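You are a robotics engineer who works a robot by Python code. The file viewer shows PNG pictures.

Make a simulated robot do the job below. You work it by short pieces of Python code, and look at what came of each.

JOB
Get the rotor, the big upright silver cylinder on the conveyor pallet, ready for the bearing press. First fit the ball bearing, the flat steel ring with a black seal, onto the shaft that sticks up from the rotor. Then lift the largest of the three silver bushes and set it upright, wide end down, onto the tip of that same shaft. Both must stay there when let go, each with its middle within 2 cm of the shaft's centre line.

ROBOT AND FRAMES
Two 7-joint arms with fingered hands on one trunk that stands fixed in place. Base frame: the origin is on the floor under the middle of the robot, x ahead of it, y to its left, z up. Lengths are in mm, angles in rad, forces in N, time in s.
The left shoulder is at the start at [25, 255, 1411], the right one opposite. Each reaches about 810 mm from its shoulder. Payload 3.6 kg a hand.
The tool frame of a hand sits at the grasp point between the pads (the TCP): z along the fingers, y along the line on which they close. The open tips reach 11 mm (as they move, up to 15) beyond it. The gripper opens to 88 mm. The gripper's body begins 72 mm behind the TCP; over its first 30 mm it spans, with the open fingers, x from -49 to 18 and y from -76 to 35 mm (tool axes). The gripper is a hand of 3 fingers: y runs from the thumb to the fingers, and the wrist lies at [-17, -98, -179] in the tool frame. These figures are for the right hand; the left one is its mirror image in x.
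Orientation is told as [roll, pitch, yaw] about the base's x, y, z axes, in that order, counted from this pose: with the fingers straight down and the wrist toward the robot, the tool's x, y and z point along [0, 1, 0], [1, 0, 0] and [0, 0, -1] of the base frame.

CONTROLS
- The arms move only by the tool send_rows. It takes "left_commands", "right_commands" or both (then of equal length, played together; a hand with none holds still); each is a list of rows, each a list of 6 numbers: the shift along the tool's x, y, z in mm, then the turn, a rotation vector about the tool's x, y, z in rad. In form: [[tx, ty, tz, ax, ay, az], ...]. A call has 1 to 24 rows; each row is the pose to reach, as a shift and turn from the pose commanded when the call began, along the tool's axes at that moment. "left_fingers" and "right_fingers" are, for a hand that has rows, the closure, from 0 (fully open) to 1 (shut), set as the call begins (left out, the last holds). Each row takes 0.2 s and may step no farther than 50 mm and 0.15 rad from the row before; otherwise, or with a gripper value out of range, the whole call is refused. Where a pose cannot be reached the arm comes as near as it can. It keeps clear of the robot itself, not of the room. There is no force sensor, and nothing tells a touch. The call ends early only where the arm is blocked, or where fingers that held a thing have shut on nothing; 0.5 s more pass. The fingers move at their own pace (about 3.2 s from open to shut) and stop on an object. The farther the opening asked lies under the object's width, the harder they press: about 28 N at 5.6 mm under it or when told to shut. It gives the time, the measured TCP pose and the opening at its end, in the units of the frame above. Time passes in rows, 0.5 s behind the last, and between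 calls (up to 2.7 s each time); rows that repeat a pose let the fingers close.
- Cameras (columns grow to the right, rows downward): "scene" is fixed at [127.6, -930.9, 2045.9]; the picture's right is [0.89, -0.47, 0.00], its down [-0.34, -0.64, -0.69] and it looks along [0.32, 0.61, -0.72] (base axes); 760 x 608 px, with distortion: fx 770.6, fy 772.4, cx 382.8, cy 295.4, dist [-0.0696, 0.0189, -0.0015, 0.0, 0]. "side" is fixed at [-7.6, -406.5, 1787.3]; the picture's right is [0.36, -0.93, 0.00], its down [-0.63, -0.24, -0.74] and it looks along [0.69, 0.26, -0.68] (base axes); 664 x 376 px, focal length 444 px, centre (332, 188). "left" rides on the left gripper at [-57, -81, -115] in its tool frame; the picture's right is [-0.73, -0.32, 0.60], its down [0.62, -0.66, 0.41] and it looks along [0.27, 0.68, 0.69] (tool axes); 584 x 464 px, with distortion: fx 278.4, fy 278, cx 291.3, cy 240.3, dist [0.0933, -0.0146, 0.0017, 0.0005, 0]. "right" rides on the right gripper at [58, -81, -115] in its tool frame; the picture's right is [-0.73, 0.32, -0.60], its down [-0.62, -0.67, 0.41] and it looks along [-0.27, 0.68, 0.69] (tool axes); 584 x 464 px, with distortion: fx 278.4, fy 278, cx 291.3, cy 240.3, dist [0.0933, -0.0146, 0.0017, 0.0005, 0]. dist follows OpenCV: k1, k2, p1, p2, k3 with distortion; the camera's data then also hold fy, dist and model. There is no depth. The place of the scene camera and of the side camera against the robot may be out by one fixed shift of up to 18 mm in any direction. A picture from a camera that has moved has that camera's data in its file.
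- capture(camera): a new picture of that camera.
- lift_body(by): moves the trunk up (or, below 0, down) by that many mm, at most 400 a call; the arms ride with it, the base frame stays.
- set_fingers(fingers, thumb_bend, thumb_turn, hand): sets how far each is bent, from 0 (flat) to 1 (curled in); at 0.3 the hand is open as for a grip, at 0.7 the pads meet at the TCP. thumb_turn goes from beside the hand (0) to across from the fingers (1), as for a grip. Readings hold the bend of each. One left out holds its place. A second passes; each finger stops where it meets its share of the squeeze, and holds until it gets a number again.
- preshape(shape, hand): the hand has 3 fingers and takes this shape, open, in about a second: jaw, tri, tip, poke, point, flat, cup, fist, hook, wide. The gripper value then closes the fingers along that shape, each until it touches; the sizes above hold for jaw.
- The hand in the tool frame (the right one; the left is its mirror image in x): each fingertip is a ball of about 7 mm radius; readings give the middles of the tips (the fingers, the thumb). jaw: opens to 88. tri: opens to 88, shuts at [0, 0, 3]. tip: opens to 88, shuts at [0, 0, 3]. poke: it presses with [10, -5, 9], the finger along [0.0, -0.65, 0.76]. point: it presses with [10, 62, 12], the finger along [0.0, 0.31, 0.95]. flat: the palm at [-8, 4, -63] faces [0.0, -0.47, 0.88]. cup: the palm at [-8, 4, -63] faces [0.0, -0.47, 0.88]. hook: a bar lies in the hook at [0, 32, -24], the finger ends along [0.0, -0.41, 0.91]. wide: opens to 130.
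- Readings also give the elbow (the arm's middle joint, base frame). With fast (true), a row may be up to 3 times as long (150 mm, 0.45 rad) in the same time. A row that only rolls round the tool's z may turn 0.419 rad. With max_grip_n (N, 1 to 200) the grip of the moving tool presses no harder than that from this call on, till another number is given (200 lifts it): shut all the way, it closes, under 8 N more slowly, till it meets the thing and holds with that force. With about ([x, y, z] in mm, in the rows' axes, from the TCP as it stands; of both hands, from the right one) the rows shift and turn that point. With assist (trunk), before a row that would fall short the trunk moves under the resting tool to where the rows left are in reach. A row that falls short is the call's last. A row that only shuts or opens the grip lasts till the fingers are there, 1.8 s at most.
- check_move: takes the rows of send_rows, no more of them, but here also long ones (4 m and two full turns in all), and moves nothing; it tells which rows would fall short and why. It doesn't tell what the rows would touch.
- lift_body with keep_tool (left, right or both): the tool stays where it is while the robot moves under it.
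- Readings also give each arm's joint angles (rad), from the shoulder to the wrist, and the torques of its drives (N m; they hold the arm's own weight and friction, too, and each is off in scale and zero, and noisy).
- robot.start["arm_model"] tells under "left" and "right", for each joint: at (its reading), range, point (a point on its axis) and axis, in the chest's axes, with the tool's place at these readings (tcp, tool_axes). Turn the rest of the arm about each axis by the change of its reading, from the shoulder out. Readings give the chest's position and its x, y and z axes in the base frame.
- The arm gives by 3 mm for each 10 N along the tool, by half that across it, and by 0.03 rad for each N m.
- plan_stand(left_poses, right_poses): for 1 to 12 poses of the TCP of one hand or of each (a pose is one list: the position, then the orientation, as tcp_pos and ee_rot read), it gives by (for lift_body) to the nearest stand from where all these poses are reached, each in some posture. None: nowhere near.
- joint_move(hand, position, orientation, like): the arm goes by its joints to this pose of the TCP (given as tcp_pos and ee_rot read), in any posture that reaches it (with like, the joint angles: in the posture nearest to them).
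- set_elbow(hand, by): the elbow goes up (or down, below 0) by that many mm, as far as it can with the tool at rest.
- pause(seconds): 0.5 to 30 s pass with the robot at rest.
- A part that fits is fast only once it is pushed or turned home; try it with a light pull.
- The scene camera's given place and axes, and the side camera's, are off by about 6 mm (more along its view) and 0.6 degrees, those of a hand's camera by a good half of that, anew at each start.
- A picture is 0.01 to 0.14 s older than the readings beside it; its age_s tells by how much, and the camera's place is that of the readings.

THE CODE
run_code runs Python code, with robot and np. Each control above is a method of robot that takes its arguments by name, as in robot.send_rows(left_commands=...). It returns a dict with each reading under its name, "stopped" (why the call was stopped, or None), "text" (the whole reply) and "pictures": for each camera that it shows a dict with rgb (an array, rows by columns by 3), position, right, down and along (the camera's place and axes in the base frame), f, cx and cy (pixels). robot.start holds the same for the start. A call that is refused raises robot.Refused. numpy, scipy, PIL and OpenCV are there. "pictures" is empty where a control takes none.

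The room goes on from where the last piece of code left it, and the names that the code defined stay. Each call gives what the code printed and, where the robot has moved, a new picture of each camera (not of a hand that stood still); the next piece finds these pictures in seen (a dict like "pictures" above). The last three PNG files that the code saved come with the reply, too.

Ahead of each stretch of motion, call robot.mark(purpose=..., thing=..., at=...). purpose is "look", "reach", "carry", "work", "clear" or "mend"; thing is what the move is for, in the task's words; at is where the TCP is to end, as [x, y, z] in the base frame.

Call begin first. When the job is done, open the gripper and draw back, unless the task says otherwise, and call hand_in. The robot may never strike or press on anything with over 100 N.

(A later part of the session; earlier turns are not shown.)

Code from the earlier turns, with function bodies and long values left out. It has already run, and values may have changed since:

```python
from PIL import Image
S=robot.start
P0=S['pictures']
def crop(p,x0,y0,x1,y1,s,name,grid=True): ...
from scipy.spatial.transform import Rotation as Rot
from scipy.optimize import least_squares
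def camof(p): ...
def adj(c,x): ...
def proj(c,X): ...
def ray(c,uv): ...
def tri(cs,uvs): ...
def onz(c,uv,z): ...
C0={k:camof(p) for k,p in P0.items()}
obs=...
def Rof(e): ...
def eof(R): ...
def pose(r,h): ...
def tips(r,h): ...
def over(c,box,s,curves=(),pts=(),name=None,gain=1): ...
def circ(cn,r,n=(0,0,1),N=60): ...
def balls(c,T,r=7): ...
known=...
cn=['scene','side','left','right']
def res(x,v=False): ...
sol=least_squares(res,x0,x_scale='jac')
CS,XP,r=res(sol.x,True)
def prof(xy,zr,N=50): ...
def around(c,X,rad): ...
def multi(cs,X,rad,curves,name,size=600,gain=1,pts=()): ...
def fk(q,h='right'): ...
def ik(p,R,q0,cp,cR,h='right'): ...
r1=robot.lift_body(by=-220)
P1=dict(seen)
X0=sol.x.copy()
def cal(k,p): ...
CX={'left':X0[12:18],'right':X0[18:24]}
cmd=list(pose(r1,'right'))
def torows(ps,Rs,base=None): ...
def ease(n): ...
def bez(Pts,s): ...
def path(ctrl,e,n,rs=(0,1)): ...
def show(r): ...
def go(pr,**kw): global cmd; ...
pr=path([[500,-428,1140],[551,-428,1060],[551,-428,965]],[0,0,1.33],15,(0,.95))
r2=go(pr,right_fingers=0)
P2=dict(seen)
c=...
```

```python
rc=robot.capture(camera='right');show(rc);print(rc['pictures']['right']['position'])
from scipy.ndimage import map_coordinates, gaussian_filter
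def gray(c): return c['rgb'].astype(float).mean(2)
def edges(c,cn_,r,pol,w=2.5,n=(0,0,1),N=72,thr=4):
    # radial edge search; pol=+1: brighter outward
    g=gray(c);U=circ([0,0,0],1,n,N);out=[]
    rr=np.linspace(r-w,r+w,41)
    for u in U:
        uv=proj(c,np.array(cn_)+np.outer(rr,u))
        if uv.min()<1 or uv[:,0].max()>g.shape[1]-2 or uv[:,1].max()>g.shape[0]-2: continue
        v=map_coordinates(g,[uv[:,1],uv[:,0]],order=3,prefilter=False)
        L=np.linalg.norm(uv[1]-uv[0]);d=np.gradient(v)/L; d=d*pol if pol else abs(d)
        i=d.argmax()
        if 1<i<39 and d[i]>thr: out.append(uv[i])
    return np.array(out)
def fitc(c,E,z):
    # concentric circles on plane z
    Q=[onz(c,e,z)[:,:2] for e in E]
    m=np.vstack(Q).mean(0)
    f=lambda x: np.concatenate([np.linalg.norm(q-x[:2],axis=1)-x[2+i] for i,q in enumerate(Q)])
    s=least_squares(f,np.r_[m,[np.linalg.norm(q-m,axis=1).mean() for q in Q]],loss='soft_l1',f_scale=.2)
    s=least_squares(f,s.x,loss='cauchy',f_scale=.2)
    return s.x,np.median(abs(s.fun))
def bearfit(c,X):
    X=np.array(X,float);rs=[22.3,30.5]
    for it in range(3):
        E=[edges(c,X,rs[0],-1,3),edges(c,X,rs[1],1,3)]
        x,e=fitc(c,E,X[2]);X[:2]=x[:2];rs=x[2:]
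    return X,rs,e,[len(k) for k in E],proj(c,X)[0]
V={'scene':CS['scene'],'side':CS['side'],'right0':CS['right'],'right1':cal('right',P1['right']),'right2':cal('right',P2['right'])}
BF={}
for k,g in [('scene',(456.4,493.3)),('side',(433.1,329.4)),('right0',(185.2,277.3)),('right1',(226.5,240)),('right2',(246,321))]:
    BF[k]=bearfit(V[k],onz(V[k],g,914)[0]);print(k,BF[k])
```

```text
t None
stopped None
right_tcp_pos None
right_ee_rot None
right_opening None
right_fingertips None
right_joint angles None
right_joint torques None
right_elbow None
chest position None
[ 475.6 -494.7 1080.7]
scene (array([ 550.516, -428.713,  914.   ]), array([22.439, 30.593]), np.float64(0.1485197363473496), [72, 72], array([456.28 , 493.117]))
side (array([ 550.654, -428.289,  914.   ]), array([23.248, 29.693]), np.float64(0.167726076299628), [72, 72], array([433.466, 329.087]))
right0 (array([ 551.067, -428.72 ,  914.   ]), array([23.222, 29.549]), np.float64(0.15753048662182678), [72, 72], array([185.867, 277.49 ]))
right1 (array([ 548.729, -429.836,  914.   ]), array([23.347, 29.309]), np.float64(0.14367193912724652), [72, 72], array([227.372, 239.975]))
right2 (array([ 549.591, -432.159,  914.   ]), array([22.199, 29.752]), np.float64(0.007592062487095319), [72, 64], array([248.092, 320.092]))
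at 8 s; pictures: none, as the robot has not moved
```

```python
FR={'scene':('scene',C0['scene']),'side':('side',C0['side']),'left':('left',C0['left']),'right':('right',C0['right']),
 'left1':('left',camof(P1['left'])),'right1':('right',camof(P1['right'])),'right2':('right',camof(P2['right']))}
for n,uv in dict(A=(444,261),B=(482.75,104.75),bushtop=(567.5,114.25)).items(): obs[n]['left1']=uv
for n,uv in dict(A=(79.5,140.25),B=(210.75,164.5),C=(269.25,284.25),D=(218.75,69.75),F=(260.25,117.75),G=(327.5,184.25),rod=(228,28.75),p1=(276.25,131),p2=(308,150.75),p3=(320.25,177),ov=(285.75,167.25)).items(): obs[n]['right1']=uv
for n,uv in dict(A=(283.6,115.6),bushtop=(323.5,175.6)).items(): obs[n]['right2']=uv
obs['bear']={k.replace('right0','right'):tuple(v[4]) for k,v in BF.items()}
ang={k.replace('right0','right'):v[1].mean()/np.linalg.norm(v[0]-V[k]['t']) for k,v in BF.items()}
T2=tips(r2,'right')
known2=[k for k in known]+[('side',T2[0],(412.5,307.7),1),('side',T2[2],(460.5,328.7),1)]
def solveBA():
    global CS,XP,CX,CF
    names=list(obs);mv=[f for f in FR if FR[f][0] in('left','right')];o=29+6*len(mv)
    def res(x,v=False):
        cs={}
        for f,(k,c) in FR.items():
            i=cn.index(k);a=x[6*i:6*i+6].copy()
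            if f in mv: j=mv.index(f);a+=x[29+6*j:35+6*j]
            cs[f]=adj(c,a)
            if i<2: cs[f]['t']=cs[f]['t']+x[24:27]
        X=dict(zip(names,x[o:].reshape(-1,3)));r=[]
        for n in names:
            for k,uv in obs[n].items(): r+=list((proj(cs[k],X[n])[0]-uv)/(.2 if n=='bear' else .4))
        for k,T,uv,s in known2: r+=list((proj(cs[k],T+[0,0,x[27]])[0]-uv)/s)
        for k,a in ang.items(): r.append((a*np.linalg.norm(X['bear']-cs[k]['t'])-x[28])/(.08 if k=='right2' else .15))
        for i,k in enumerate(cn):
            st,sr=((4,4,6),.007) if i<2 else ((2,2,3),.004)
            r+=list(x[6*i:6*i+3]/st)+list(x[6*i+3:6*i+6]/sr)
        for j in range(len(mv)): r+=list(x[29+6*j:32+6*j]/.7)+list(x[32+6*j:35+6*j]/.0015)
        r+=list(x[24:27]/10)+[x[27]/3]
        r+=[(X[a][2]-X['A'][2])/.7 for a in 'CDE']+[(X[a][2]-X['B'][2])/.7 for a in 'FG']
        if v: return cs,X,np.array(r)
        return np.array(r)
    x0=np.r_[np.zeros(o),np.concatenate([XP[n] for n in names])];x0[28]=26.3
    s=least_squares(res,x0,x_scale='jac');CF,XP,r=res(s.x,True)
    CS={k:CF[k] for k in cn};CX={'left':s.x[12:18],'right':s.x[18:24]}
    sd=np.sqrt(np.diag(np.linalg.inv(s.jac.T@s.jac)))
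    print(s.cost,len(r),abs(r).max());print(s.x[:24].reshape(4,6),s.x[24:29]);print(s.x[29:o].reshape(-1,6));print('sd right',sd[18:24])
    for i,n in enumerate(names):
        if n in('shaft','A','B','C','bear','bushtop'): print(n,XP[n],sd[o+3*i:o+3+3*i])
solveBA()
c=CF['right2'];zt=XP['bear'][2]
over(c,(180,255,310,395),8,prof(XP['bear'],[(zt,36),(zt,17.5),(zt-15,36),(zt-15,17.5)],N=120),name='a.png',gain=1.3);
```

```text
41.512094770913635 232 2.327229189220219
[[ 1.838 -2.606 -3.552  0.006 -0.006  0.003]
 [-0.341  0.719  1.299  0.004  0.002 -0.006]
 [ 0.992 -0.852  1.937  0.004  0.001  0.002]
 [-3.56  -1.359 -3.691 -0.002  0.001  0.005]] [11.367  0.913 12.627  1.778 26.58 ]
[[ 0.579 -0.057 -0.277  0.    -0.001  0.   ]
 [-0.325  0.13   0.02   0.002  0.001  0.001]
 [-0.457 -0.047  0.382  0.     0.001 -0.   ]
 [-0.411 -0.009 -0.394 -0.001  0.     0.   ]
 [ 0.3   -0.287  0.173 -0.001 -0.001 -0.   ]]
sd right [1.102 0.972 1.353 0.002 0.002 0.002]
shaft [ 626.984 -179.696 1199.74 ] [1.143 0.741 1.818]
A [ 542.32  -159.915  894.741] [0.943 0.896 2.002]
B [ 673.337 -314.566  914.425] [1.237 0.859 2.058]
C [ 542.002 -549.829  895.157] [1.136 0.954 2.057]
bear [ 551.735 -430.23   910.989] [0.952 0.745 1.911]
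bushtop [ 566.212 -309.25   957.514] [0.927 0.787 1.805]
at 8 s; pictures: a.png
```

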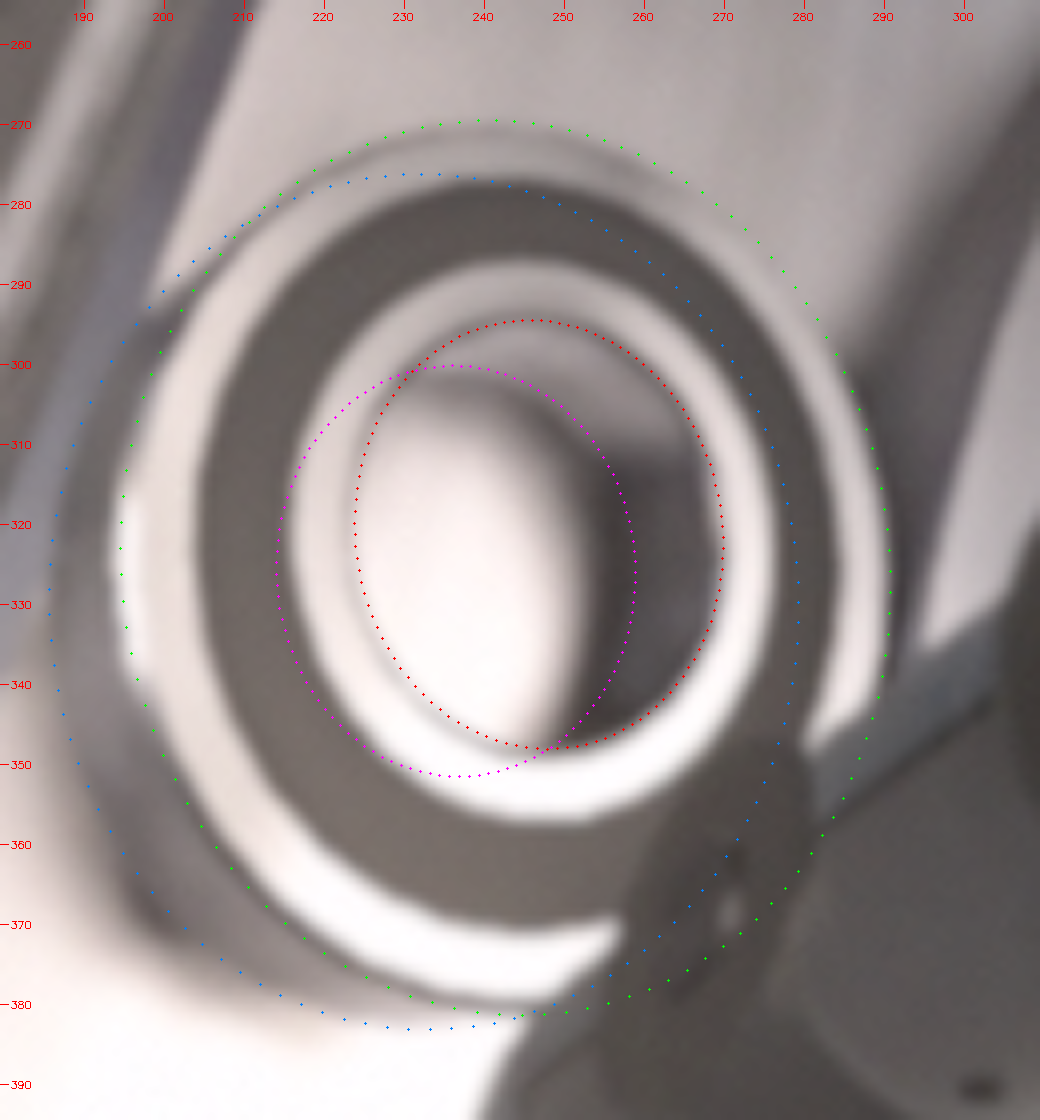

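```python
robot.mark(purpose='reach',thing='ball bearing',at=[552.3,-428.7,908.5])
r3=go(path([[552.3,-428.7,940],[552.3,-428.7,908.5]],None,5))
P3=r3['pictures'];print(P3.keys())
r4=go(([cmd[0]],[cmd[1]]),right_fingers=1,max_grip_n=20)
Image.fromarray(np.hstack([crop(P3['right'],200,170,400,440,3,None),crop(r4['pictures']['right'],200,170,400,440,3,None)])).save('a.png') if 'right' in P3 else None
```

```text
t 9.0
stopped None
right_tcp_pos [549.9, -429.8, 908.4]
right_ee_rot [0.004, 0.004, 1.328]
right_opening 87.8
right_fingertips [[10.2, 50.8, 2.5], [-11.0, 50.8, 2.7], [-0.2, -50.8, 1.0]]
right_joint angles [1.025, 0.798, -0.531, 0.955, 1.539, -1.609, -1.398]
right_joint torques [18.04, 5.26, 3.72, 2.01, 0.41, 0.04, 0.01]
right_elbow [257.8, -466.6, 1068.3]
chest position [44.7, -1.7, 1189.8]
cmd [ 552.3 -428.7  908.5] [0.   0.   1.33]
dict_keys([])
t 10.5
stopped None
right_tcp_pos [549.9, -430.3, 908.8]
right_ee_rot [0.004, 0.002, 1.326]
right_opening 66.7
right_fingertips [[9.3, 38.7, 2.8], [-11.1, 39.4, 3.4], [-1.2, -39.2, 3.1]]
right_joint angles [1.025, 0.799, -0.531, 0.955, 1.539, -1.609, -1.398]
right_joint torques [18.03, 4.69, 3.79, 2.13, 0.53, 0.03, -0.02]
right_elbow [257.8, -466.6, 1068.3]
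chest position [44.7, -1.8, 1189.8]
cmd [ 552.3 -428.7  908.5] [0.   0.   1.33]
at 11 s; pictures: scene, right, side
```

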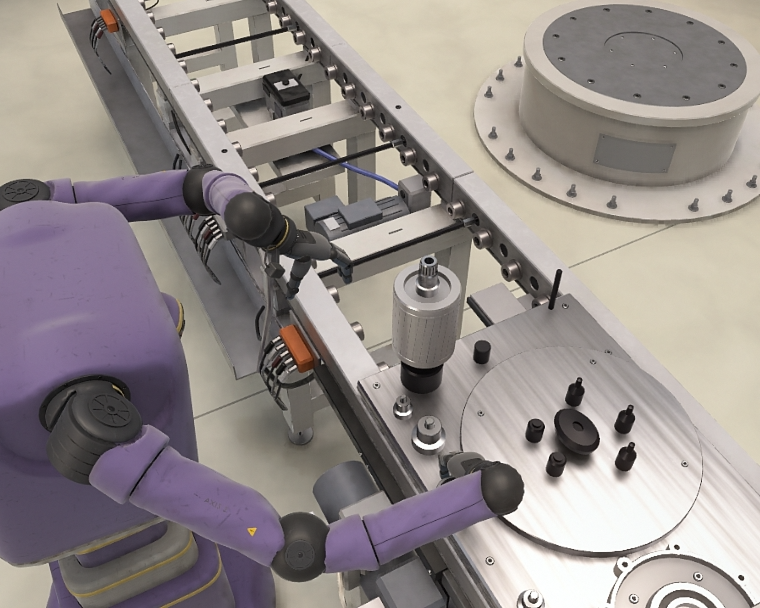

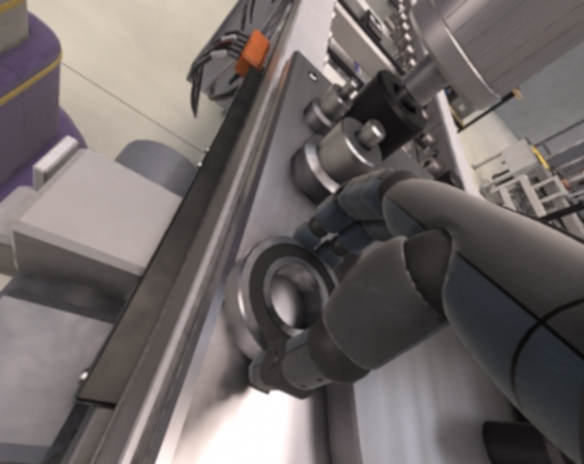

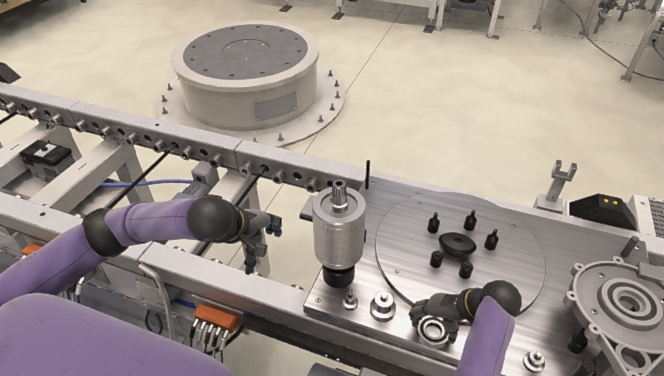

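```python
P4=dict(seen)
def ringfit(c,X,n=(0,0,1),rm=26.58,free=True):
    X=np.array(X,float);n=np.array(n,float);rs=np.array([22.7,30.4])
    for it in range(4):
        E=[edges(c,X,rs[0],-1,3 if it<2 else 1.5,n,120,1.5),edges(c,X,rs[1],1,3 if it<2 else 1.5,n,120,1.5)]
        D=[ray(c,e) for e in E]
        def f(x):
            nn=np.array([x[3],x[4],1]);nn/=np.linalg.norm(nn);o=[]
            for d,r in zip(D,[rm-x[5],rm+x[5]]):
                Q=c['t']+d*(((x[:3]-c['t'])@nn)/(d@nn))[:,None];o.append(np.linalg.norm(Q-x[:3],axis=1)-r)
            return np.concatenate(o+[x[3:5]*(0 if free and it>0 else 1e3)])
        s=least_squares(f,np.r_[X,n[:2]/n[2],3.85],loss='soft_l1' if it<2 else 'cauchy',f_scale=.15,x_scale=[1,1,1,.03,.03,1])
        X=s.x[:3];n=np.r_[s.x[3:5],1];n/=np.linalg.norm(n);rs=np.array([rm-s.x[5],rm+s.x[5]])
    return X,n,rs,np.median(abs(s.fun)),[len(e) for e in E]
CT=np.array([57.3,-80.8,-115.4]);CRt=camof(P0['right'])['R']@pose(S,'right')[1]
def toolof(p):
    c=camof(p);R=c['R'].T@CRt;return c['t']-R@CT,R
c=cal('right',P4['right']);b4=ringfit(c,XP['bear']);print(b4)
print('before',ringfit(CF['right2'],XP['bear']))
p,R=toolof(P4['right']);print(p,eof(R),R.T@(b4[0]-p),R.T@b4[1])
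X,n=b4[:2]
over(c,(210,200,370,400),6,[circ(X,36,n),circ(X,17.5,n),circ(X-17*n,36,n)]+balls(c,tips(r4,'right')),name='a.png',gain=1.6);
over(c,(280,60,420,220),6,prof(XP['bushtop'],[(957.5,8),(944,20.5),(919,20.5),(912,29.5),(894.7,29.5)]),pts=[XP['A']],name='b.png',gain=1.3)
c=cal('side',P4['side'])
over(c,(395,280,475,360),10,balls(c,tips(r4,'right'))+[circ(X,36,n)],name='c.png');
```

```text
(array([ 551.798, -429.625,  909.87 ]), array([-0.004, -0.009,  1.   ]), array([22.514, 30.646]), np.float64(0.074988838820369), [95, 73])
before (array([ 551.642, -430.305,  911.169]), array([ 0.003, -0.002,  1.   ]), array([22.714, 30.446]), np.float64(0.07217869634696683), [120, 107])
[ 551.145 -431.001  908.254] [0.003 0.002 1.328] [-0.299  1.49  -1.62 ] [ 0.005 -0.012 -1.   ]
at 11 s; pictures: a.png, b.png, c.png
```

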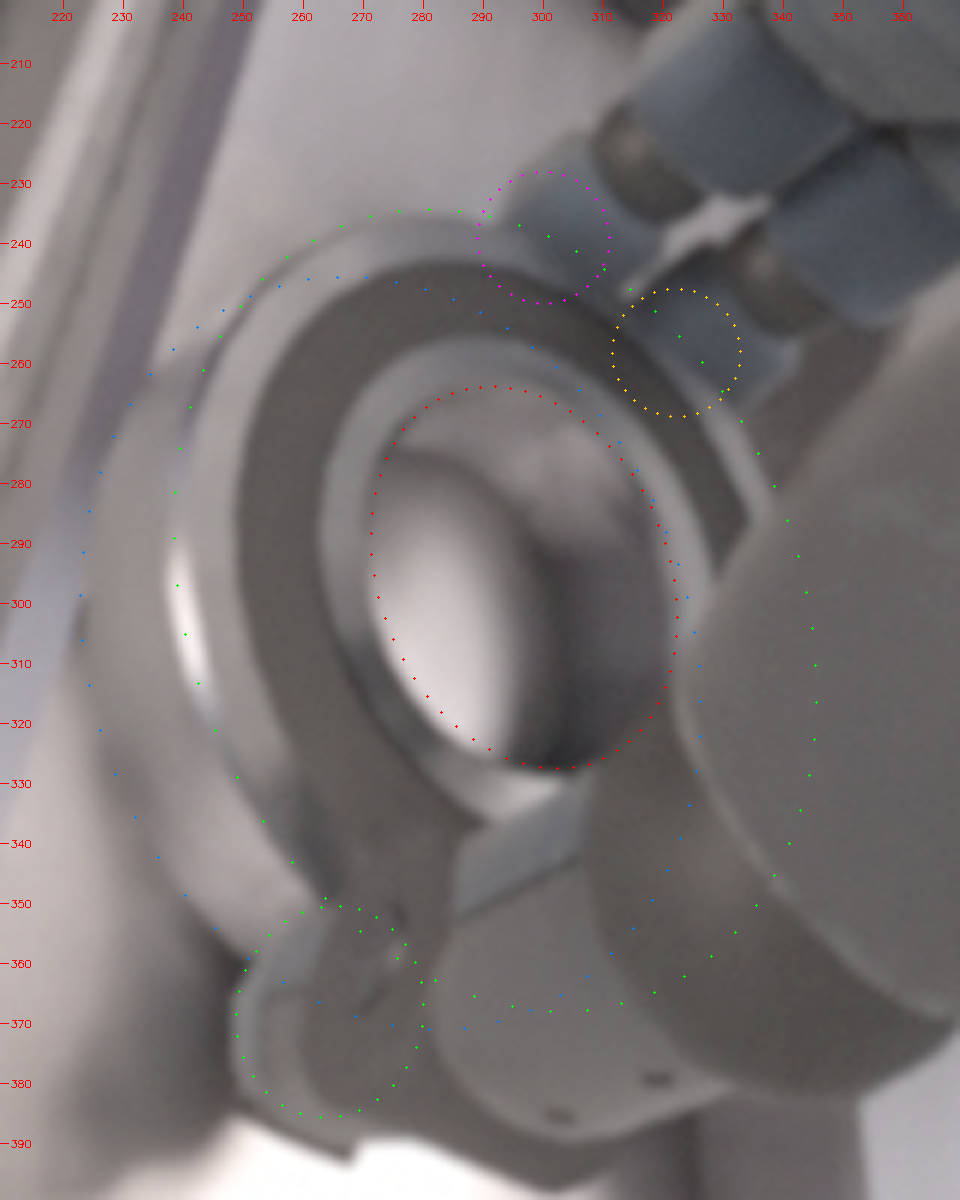

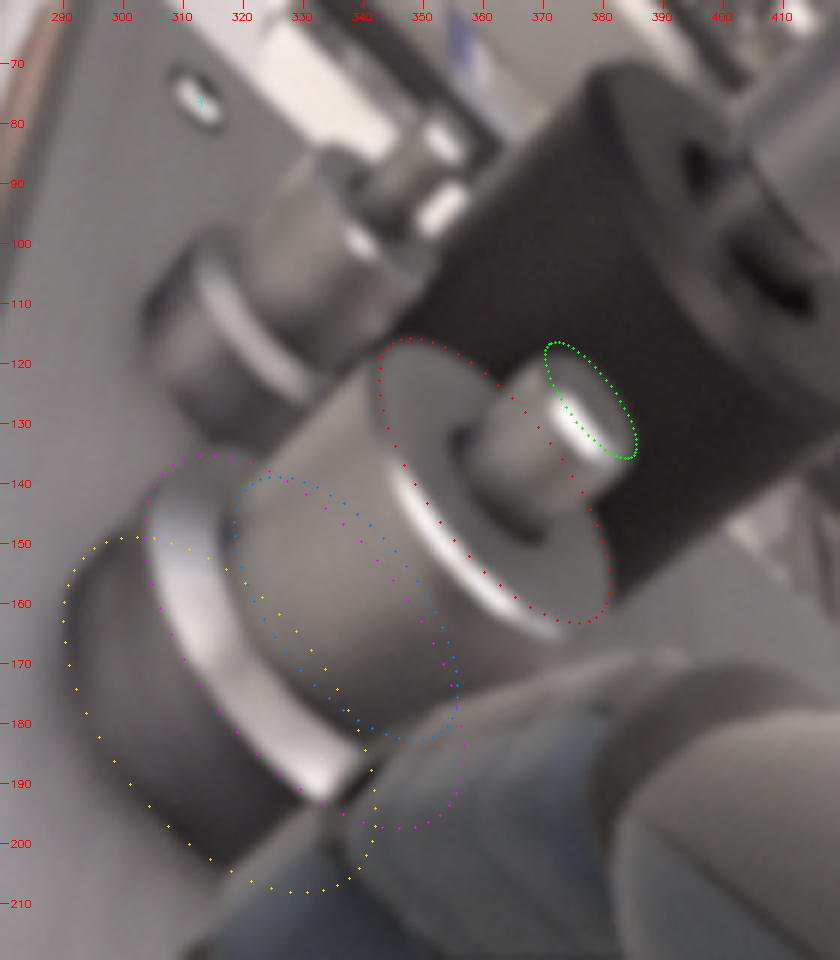

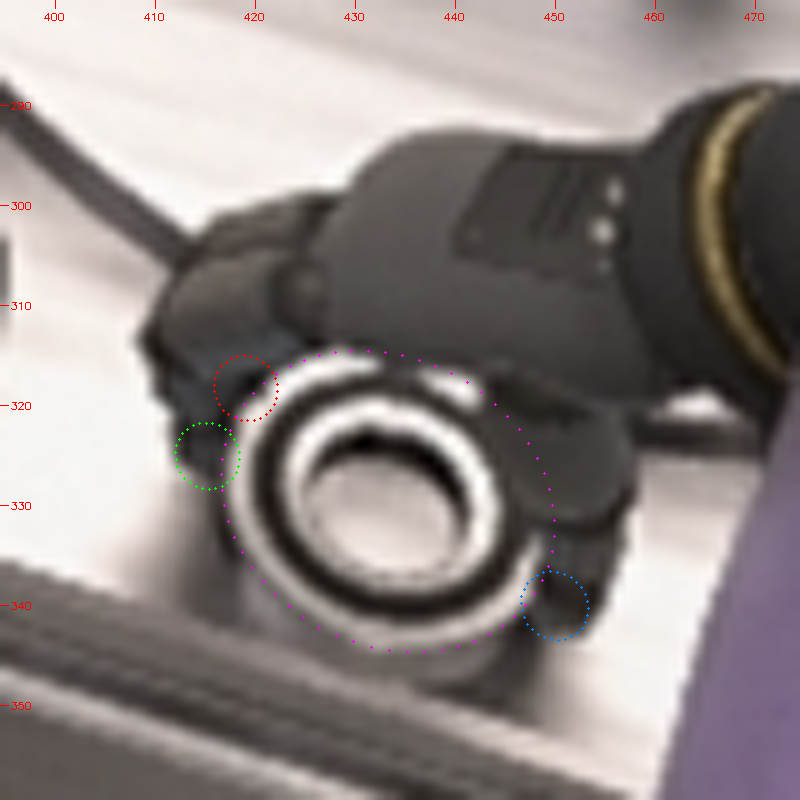

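```python
robot.mark(purpose='carry',thing='ball bearing',at=[627,-180,1166])
def inhand(pic,guess):
    c=cal('right',pic);p,R=toolof(pic);b=ringfit(c,p+R@guess);return R.T@(b[0]-p),R.T@b[1],b
bt=np.array([-.3,1.5,-1.6])
r5=go(path([[550,-428.7,970]],None,5))
pic=robot.capture(camera='right')['pictures']['right'];h=inhand(pic,bt);print(h)
if r5['right_opening']>63 and np.linalg.norm(h[0]-bt)<2.5 and np.linalg.norm(h[1][:2])<.08:
    pr=path([[550,-429,1150],[565,-400,1270],[606,-243,1243]],[0,0,.5],17)
    print(pr[0].round())
    r6=go(pr)
```

```text
t 12.0
stopped None
right_tcp_pos [548.4, -429.7, 971.0]
right_ee_rot [0.004, 0.004, 1.326]
right_opening 66.6
right_fingertips [[9.3, 38.7, 2.8], [-11.1, 39.4, 3.4], [-0.6, -39.6, 2.7]]
right_joint angles [1.112, 0.848, -0.545, 1.04, 1.581, -1.691, -1.285]
right_joint torques [20.5, 4.34, 4.43, 1.87, 0.55, 0.05, -0.03]
right_elbow [257.9, -478.3, 1096.1]
chest position [44.9, -1.8, 1190.0]
cmd [ 550.  -428.7  970. ] [0.   0.   1.33]
(array([-0.345,  1.552, -1.407]), array([ 0.001, -0.011, -1.   ]), (array([ 549.781, -428.365,  971.746]), array([ 0.001, -0.009,  1.   ]), array([22.52, 30.64]), np.float64(0.08247264680070998), [96, 73]))
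[[ 550. -429.  980.]
 [ 550. -429.  995.]
 [ 550. -428. 1014.]
 [ 551. -427. 1037.]
 [ 552. -425. 1063.]
 [ 553. -422. 1091.]
 [ 555. -417. 1121.]
 [ 558. -409. 1152.]
 [ 562. -396. 1182.]
 [ 568. -379. 1208.]
 [ 575. -357. 1227.]
 [ 582. -332. 1240.]
 [ 589. -307. 1245.]
 [ 595. -286. 1247.]
 [ 600. -267. 1246.]
 [ 603. -253. 1245.]
 [ 606. -243. 1243.]]
t 15.8
stopped None
right_tcp_pos [605.2, -243.2, 1243.4]
right_ee_rot [-0.002, 0.006, 0.497]
right_opening 66.5
right_fingertips [[10.2, 39.9, 3.5], [-9.8, 38.9, 4.1], [-0.6, -39.6, 2.7]]
right_joint angles [1.707, 0.517, -0.705, 1.246, 1.175, -1.761, 0.063]
right_joint torques [23.33, 0.0, 4.37, 1.57, 0.05, 0.6, 0.01]
right_elbow [337.5, -392.2, 1218.5]
chest position [45.4, -0.7, 1190.5]
cmd [ 606. -243. 1243.] [0.  0.  0.5]
at 16 s; pictures: scene, right, side
```

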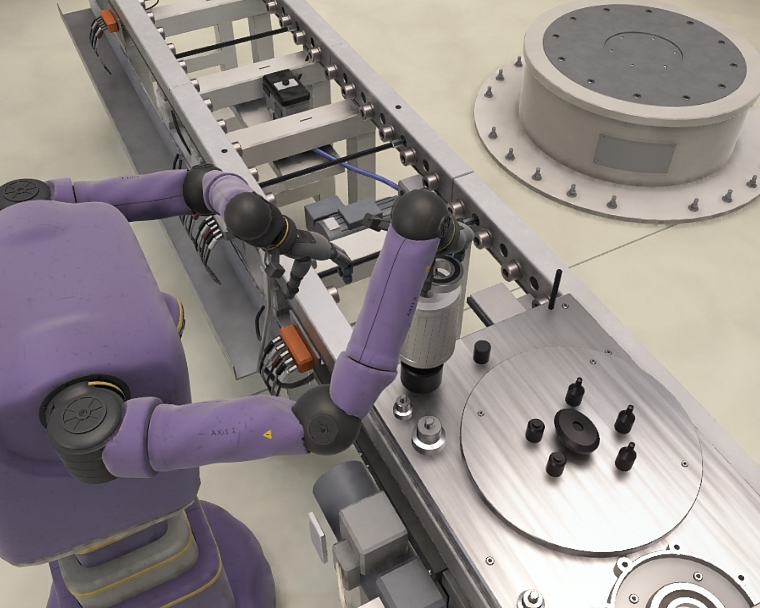

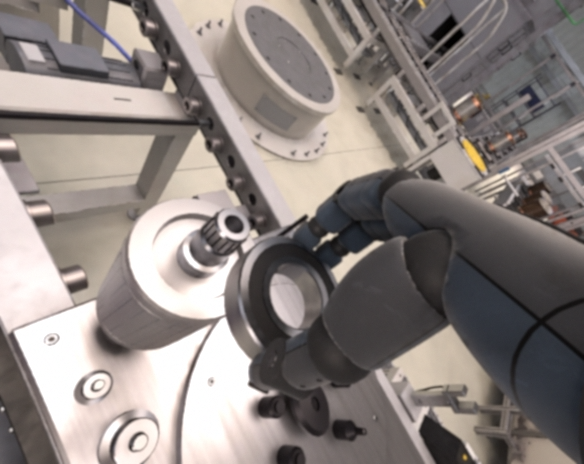

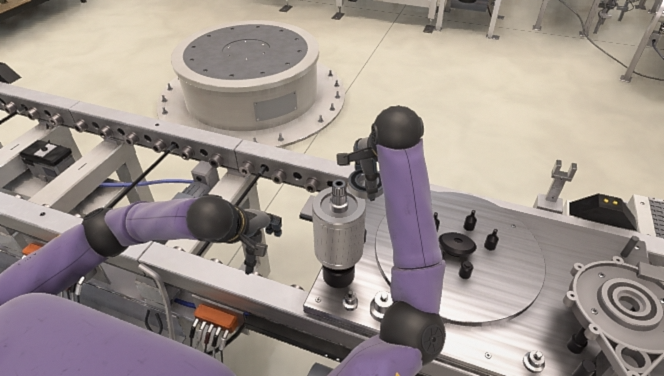

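```python
P6=dict(seen)
h6=inhand(P6['right'],bt);print(h6);print(toolof(P6['right'])[0],eof(toolof(P6['right'])[1]))
c=cal('right',P6['right']);X,n=h6[2][:2]
over(c,(120,180,350,370),5,[circ(X,36,n),circ(X,17.5,n),circ(X-17*n,36,n)]+prof(XP['shaft'],[(1199.7,13),(1199.7,7.5),(1150,19),(1134,19),(1146,54),(1146,38)]),name='a.png',gain=1.2);
over(c,(30,320,230,464),5,pts=list(XP.values()),name='b.png')
ims=[]
for k,b in [('scene',(405,235,475,305)),('side',(320,150,390,220))]:
    ims.append(over(cal(k,P6[k]),b,9,[circ(X,36,n),circ(X,17.5,n),circ(X-17*n,36,n),circ(XP['shaft'],13)],gain=1.4))
Image.fromarray(np.hstack(ims)).save('c.png')
for k,cc in [('r6',c)]+[(k,CF[k]) for k in cn]:
    Y=XP['shaft'].copy()
    for it in range(3):
        x,e=fitc(cc,[edges(cc,Y,7.5,1,3)],Y[2]);Y[:2]=x[:2]
    print(k,x,e,proj(cc,Y))
```

```text
(array([ 0.431, -0.286, -3.614]), array([-0.005,  0.007, -1.   ]), (array([ 605.768, -242.544, 1246.839]), array([0.012, 0.001, 1.   ]), array([22.393, 30.767]), np.float64(0.10694791115407298), [87, 79]))
[ 606.214 -242.794 1243.224] [-0.     0.004  0.499]
r6 [ 626.678 -179.644    7.359] 0.013569962346668074 [[233.873 223.758]]
scene [ 626.83  -180.317    7.631] 0.14224176599677785 [[428.647 260.264]]
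side [ 626.559 -180.13     6.765] 0.1359594064129941 [[338.732 183.062]]
left [ 626.786 -179.421    7.641] 0.018061688490520478 [[390.189 170.957]]
right [ 627.085 -180.45     6.987] 0.09892420710765393 [[141.192  91.862]]
at 16 s; pictures: a.png, b.png, c.png
```

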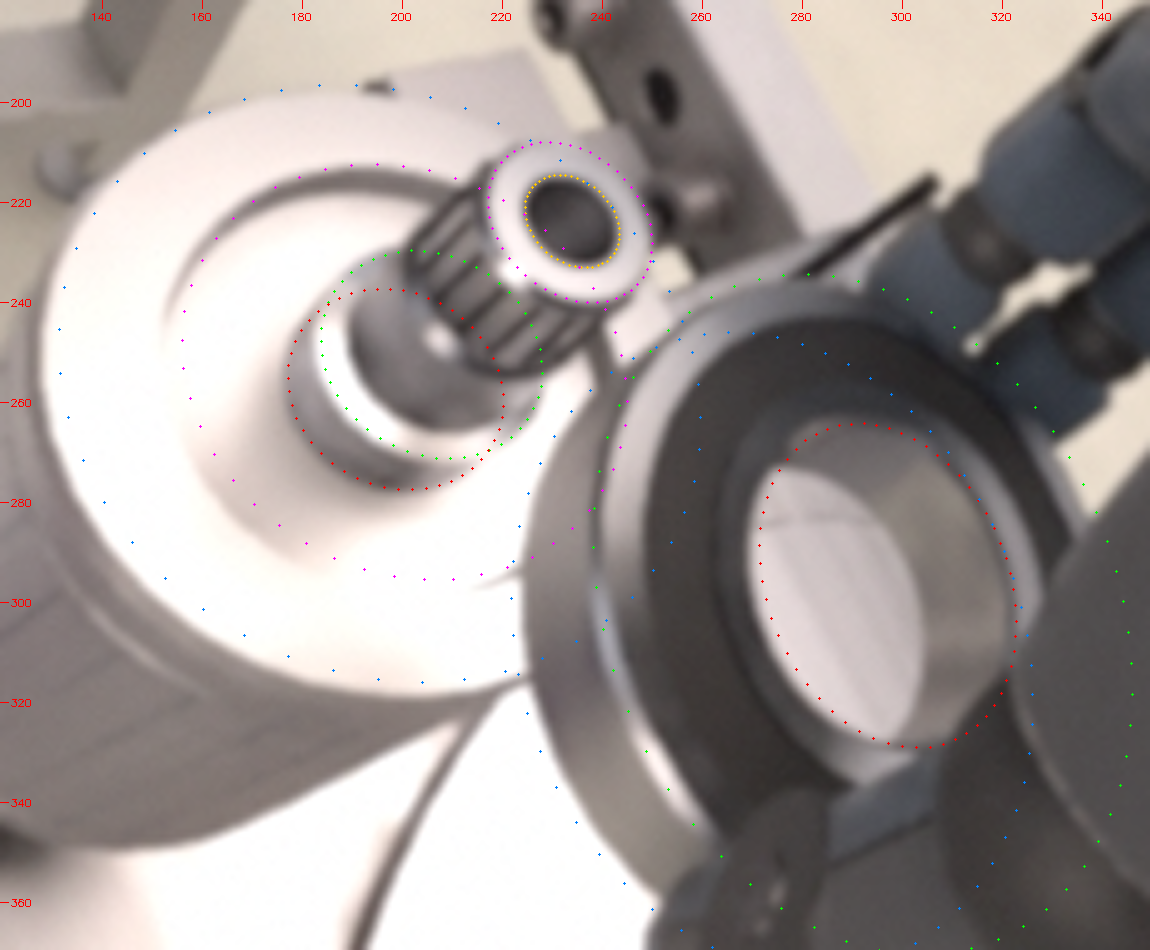

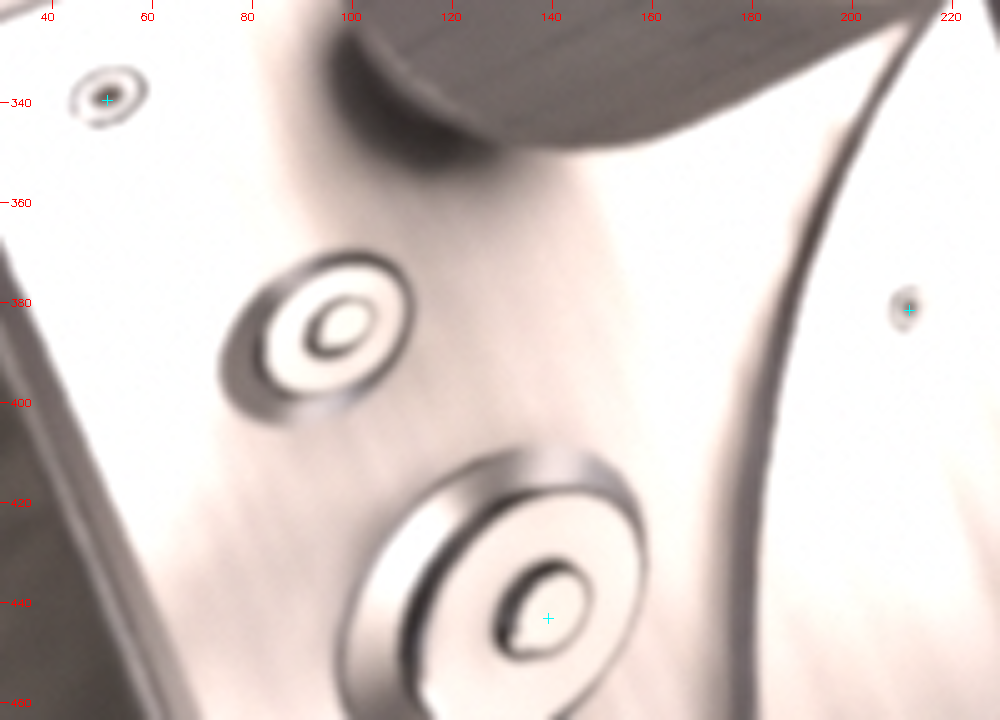

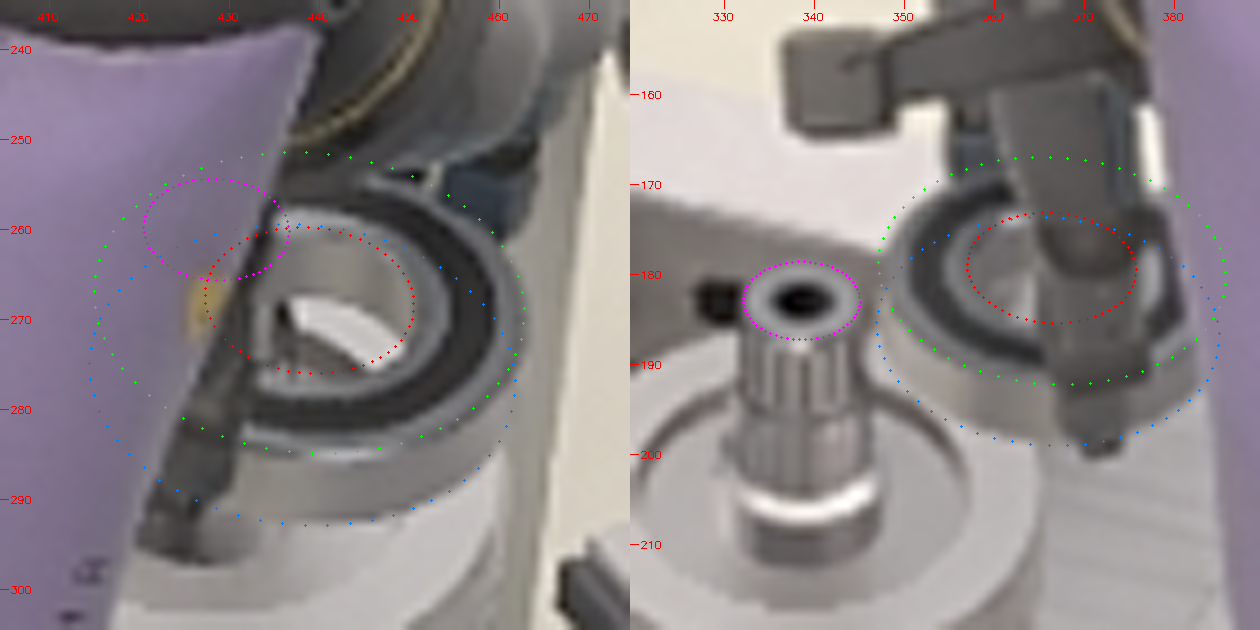

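```python
bt=np.array([-.3,1.3,-1.6]);SH=np.array([626.7,-179.8,1199.7])
r7=go(path([[618,-205,1241],[625.3,-180.3,1238],[625.3,-180.3,1220]],None,7))
```

```text
t 17.6
stopped None
right_tcp_pos [625.4, -180.8, 1220.7]
right_ee_rot [-0.002, 0.004, 0.497]
right_opening 66.5
right_fingertips [[10.2, 39.9, 3.5], [-9.8, 38.9, 4.1], [-0.6, -39.6, 2.7]]
right_joint angles [1.682, 0.389, -0.752, 1.213, 1.101, -1.691, 0.133]
right_joint torques [24.84, -0.27, 4.4, 1.23, 0.0, 0.61, 0.0]
right_elbow [352.4, -354.0, 1214.2]
chest position [45.5, -0.6, 1190.5]
cmd [ 625.3 -180.3 1220. ] [0.  0.  0.5]
at 18 s; pictures: scene, right, side
```

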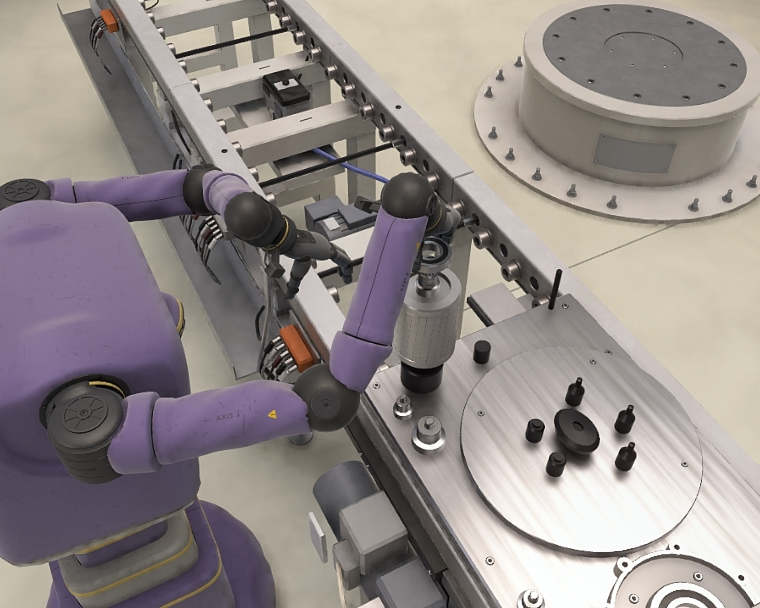

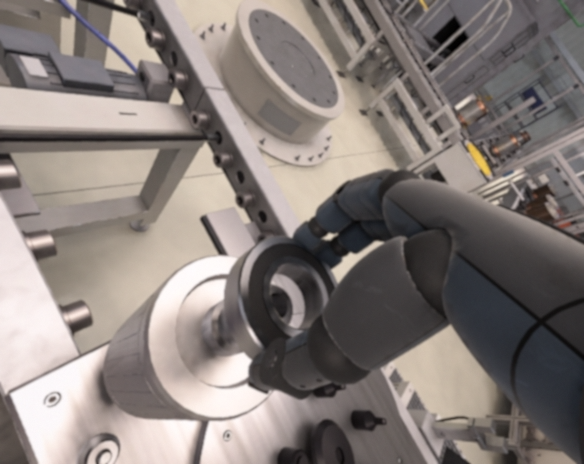

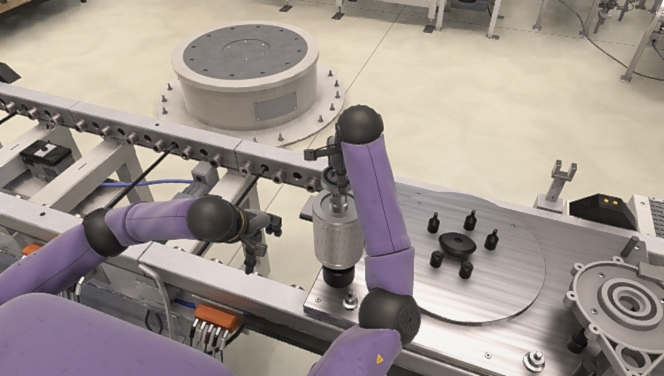

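```python
P7=dict(seen);P7['left']=robot.capture(camera='left')['pictures']['left']
ROT=[(1199.7,13),(1175,15),(1150,19),(1134,19),(1146,54)]
def chk(P,curves):
    over(cal('right',P['right']),(150,200,370,420),5,curves,name='a.png',gain=1.3)
    over(cal('left',P['left']),(230,0,400,120),6,curves,name='b.png',gain=1.2)
    ims=[over(cal(k,P[k]),b,9,curves,gain=1.4) for k,b in [('scene',(395,222,465,302)),('side',(305,140,375,220))]]
    Image.fromarray(np.hstack(ims)).save('c.png')
p,R=toolof(P7['right']);X=p+R@bt;n=-R[:,2];print(p,eof(R),X,inhand(P7['right'],bt))
chk(P7,[circ(X,30.5,n),circ(X,22.6,n),circ(X-17*n,36,n)]+prof(SH,ROT))
```

```text
[ 624.486 -180.83  1220.219] [-0.     0.005  0.499] [ 625.777 -180.467 1221.813] (array([ 0.403, -0.16 , -3.416]), array([-0.011,  0.004, -1.   ]), (array([ 624.167, -180.544, 1223.636]), array([ 0.013, -0.005,  1.   ]), array([22.429, 30.731]), np.float64(0.13572597442146517), [95, 70]))
at 18 s; pictures: a.png, b.png, c.png
```

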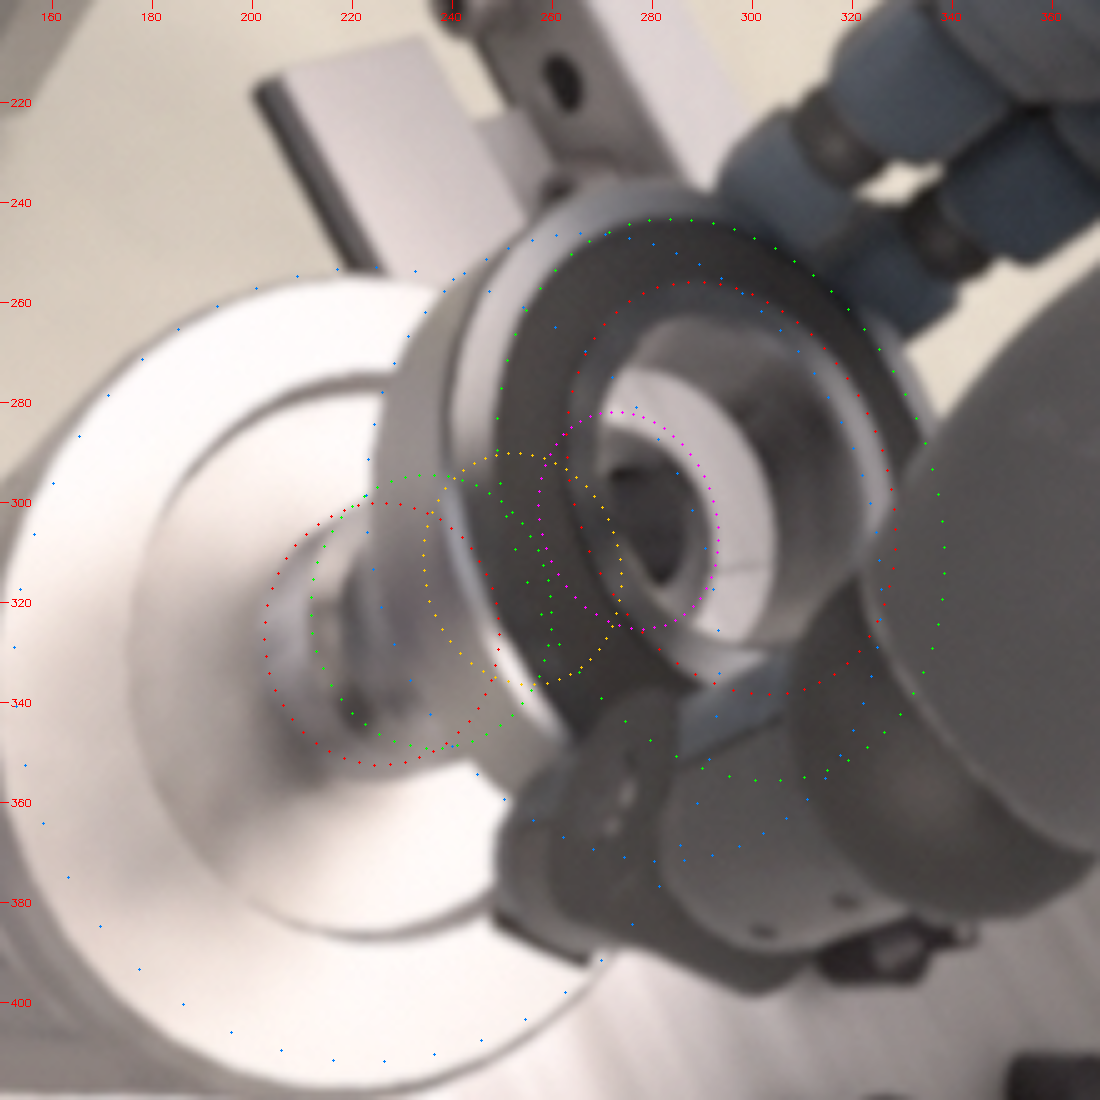

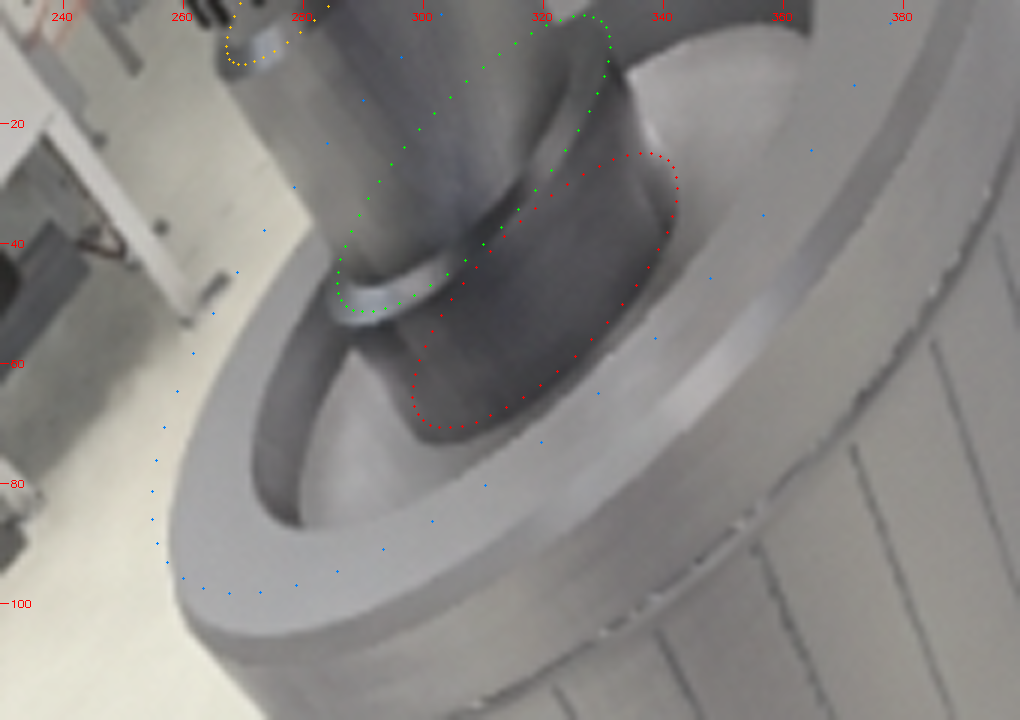

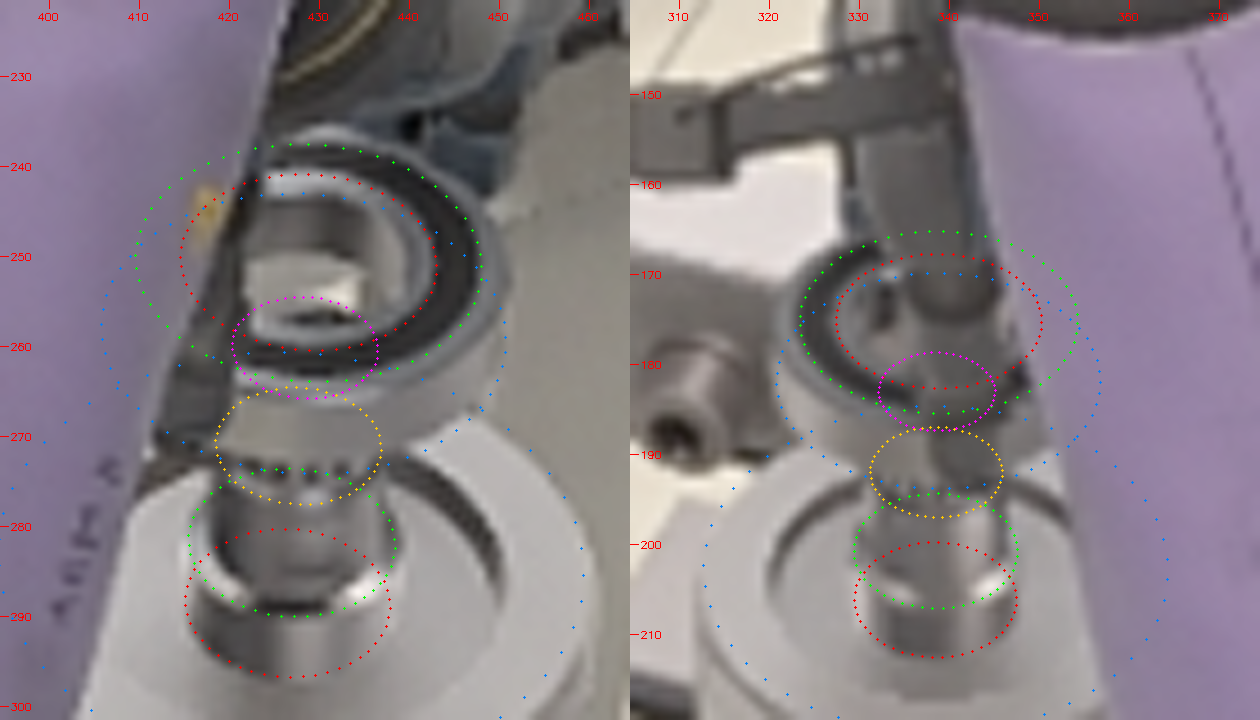

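```python
robot.mark(purpose='carry',thing='ball bearing',at=[625.7,-180,1165.5])
r8=go(path([[625.7,-180,1217],[625.7,-180,1206]],None,4))
pic=robot.capture(camera='right')['pictures']['right'];h=inhand(pic,bt);print(h)
if abs(r8['right_tcp_pos'][2]-1206)<2 and r8['right_joint torques'][0]>21.5 and np.linalg.norm(h[1][:2])<.06:
    r9=go(path([[625.7,-180,1165.5]],None,8))
    pic=robot.capture(camera='right')['pictures']['right'];print(inhand(pic,bt),toolof(pic)[0])
```

```text
t 18.8
stopped None
right_tcp_pos [624.6, -180.0, 1208.1]
right_ee_rot [-0.002, 0.004, 0.497]
right_opening 66.5
right_fingertips [[10.2, 39.9, 3.5], [-9.8, 38.9, 4.1], [-0.6, -39.6, 2.7]]
right_joint angles [1.648, 0.405, -0.752, 1.25, 1.096, -1.679, 0.143]
right_joint torques [23.99, 0.67, 4.78, 1.98, -0.01, 0.64, 0.08]
right_elbow [357.2, -359.4, 1201.7]
chest position [45.4, -0.5, 1190.5]
cmd [ 625.7 -180.  1206. ] [0.  0.  0.5]
(array([ 0.376, -0.045, -3.291]), array([-0.008,  0.004, -1.   ]), (array([ 625.417, -180.657, 1209.735]), array([ 0.01 , -0.003,  1.   ]), array([22.424, 30.736]), np.float64(0.12312370534350592), [93, 66]))
at 19 s; pictures: scene, right, side
```

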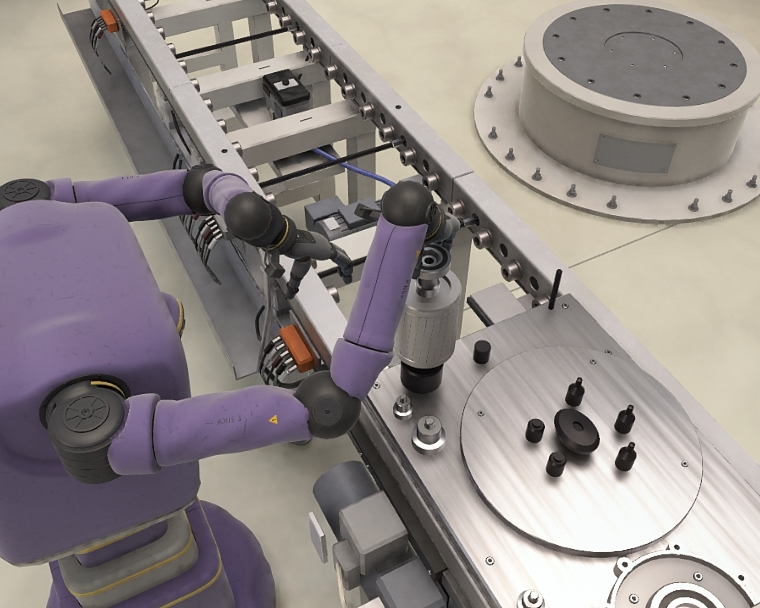

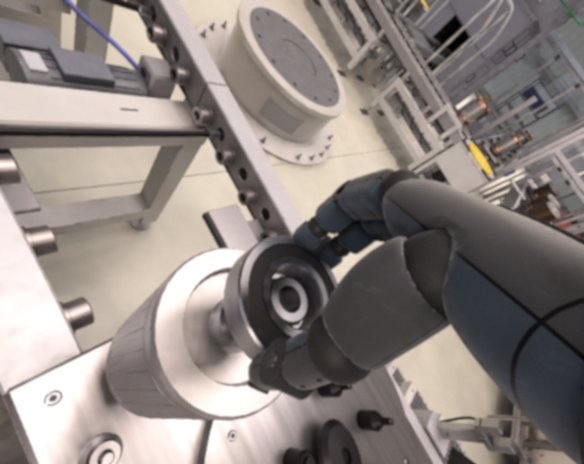

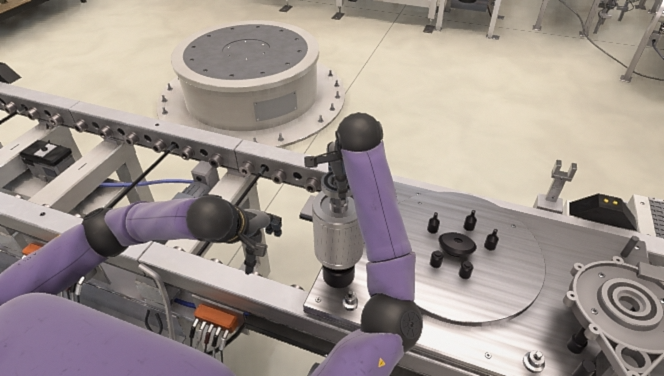

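```python
r9=go(path([[625.7,-180,1165.5]],None,8))
P9={k:robot.capture(camera=k)['pictures'][k] for k in cn}
p,R=toolof(P9['right']);X=p+R@bt;n=-R[:,2];print(p,eof(R),X,inhand(P9['right'],bt))
chk(P9,[circ(X,30.5,n),circ(X,22.6,n),circ(X-17*n,36,n)]+prof(SH,ROT))
```

```text
t 20.8
stopped None
right_tcp_pos [624.6, -180.7, 1166.6]
right_ee_rot [-0.002, 0.004, 0.497]
right_opening 66.5
right_fingertips [[10.2, 39.9, 3.5], [-9.8, 38.9, 4.1], [-0.6, -39.6, 2.7]]
right_joint angles [1.557, 0.447, -0.777, 1.335, 1.093, -1.618, 0.171]
right_joint torques [24.21, 0.03, 4.89, 1.4, -0.13, 0.61, 0.11]
right_elbow [348.8, -369.6, 1173.2]
chest position [45.4, -0.6, 1190.8]
cmd [ 625.7 -180.  1165.5] [0.  0.  0.5]
[ 625.697 -180.129 1166.224] [-0.001  0.004  0.499] [ 626.987 -179.766 1167.819] (array([ 0.37 , -0.04 , -3.566]), array([ 0.011, -0.009, -1.   ]), (array([ 625.496, -179.813, 1169.789]), array([-0.01 ,  0.008,  1.   ]), array([22.51, 30.65]), np.float64(0.08949768496700372), [77, 67]))
at 21 s; pictures: scene, right, side, a.png, b.png, c.png
```

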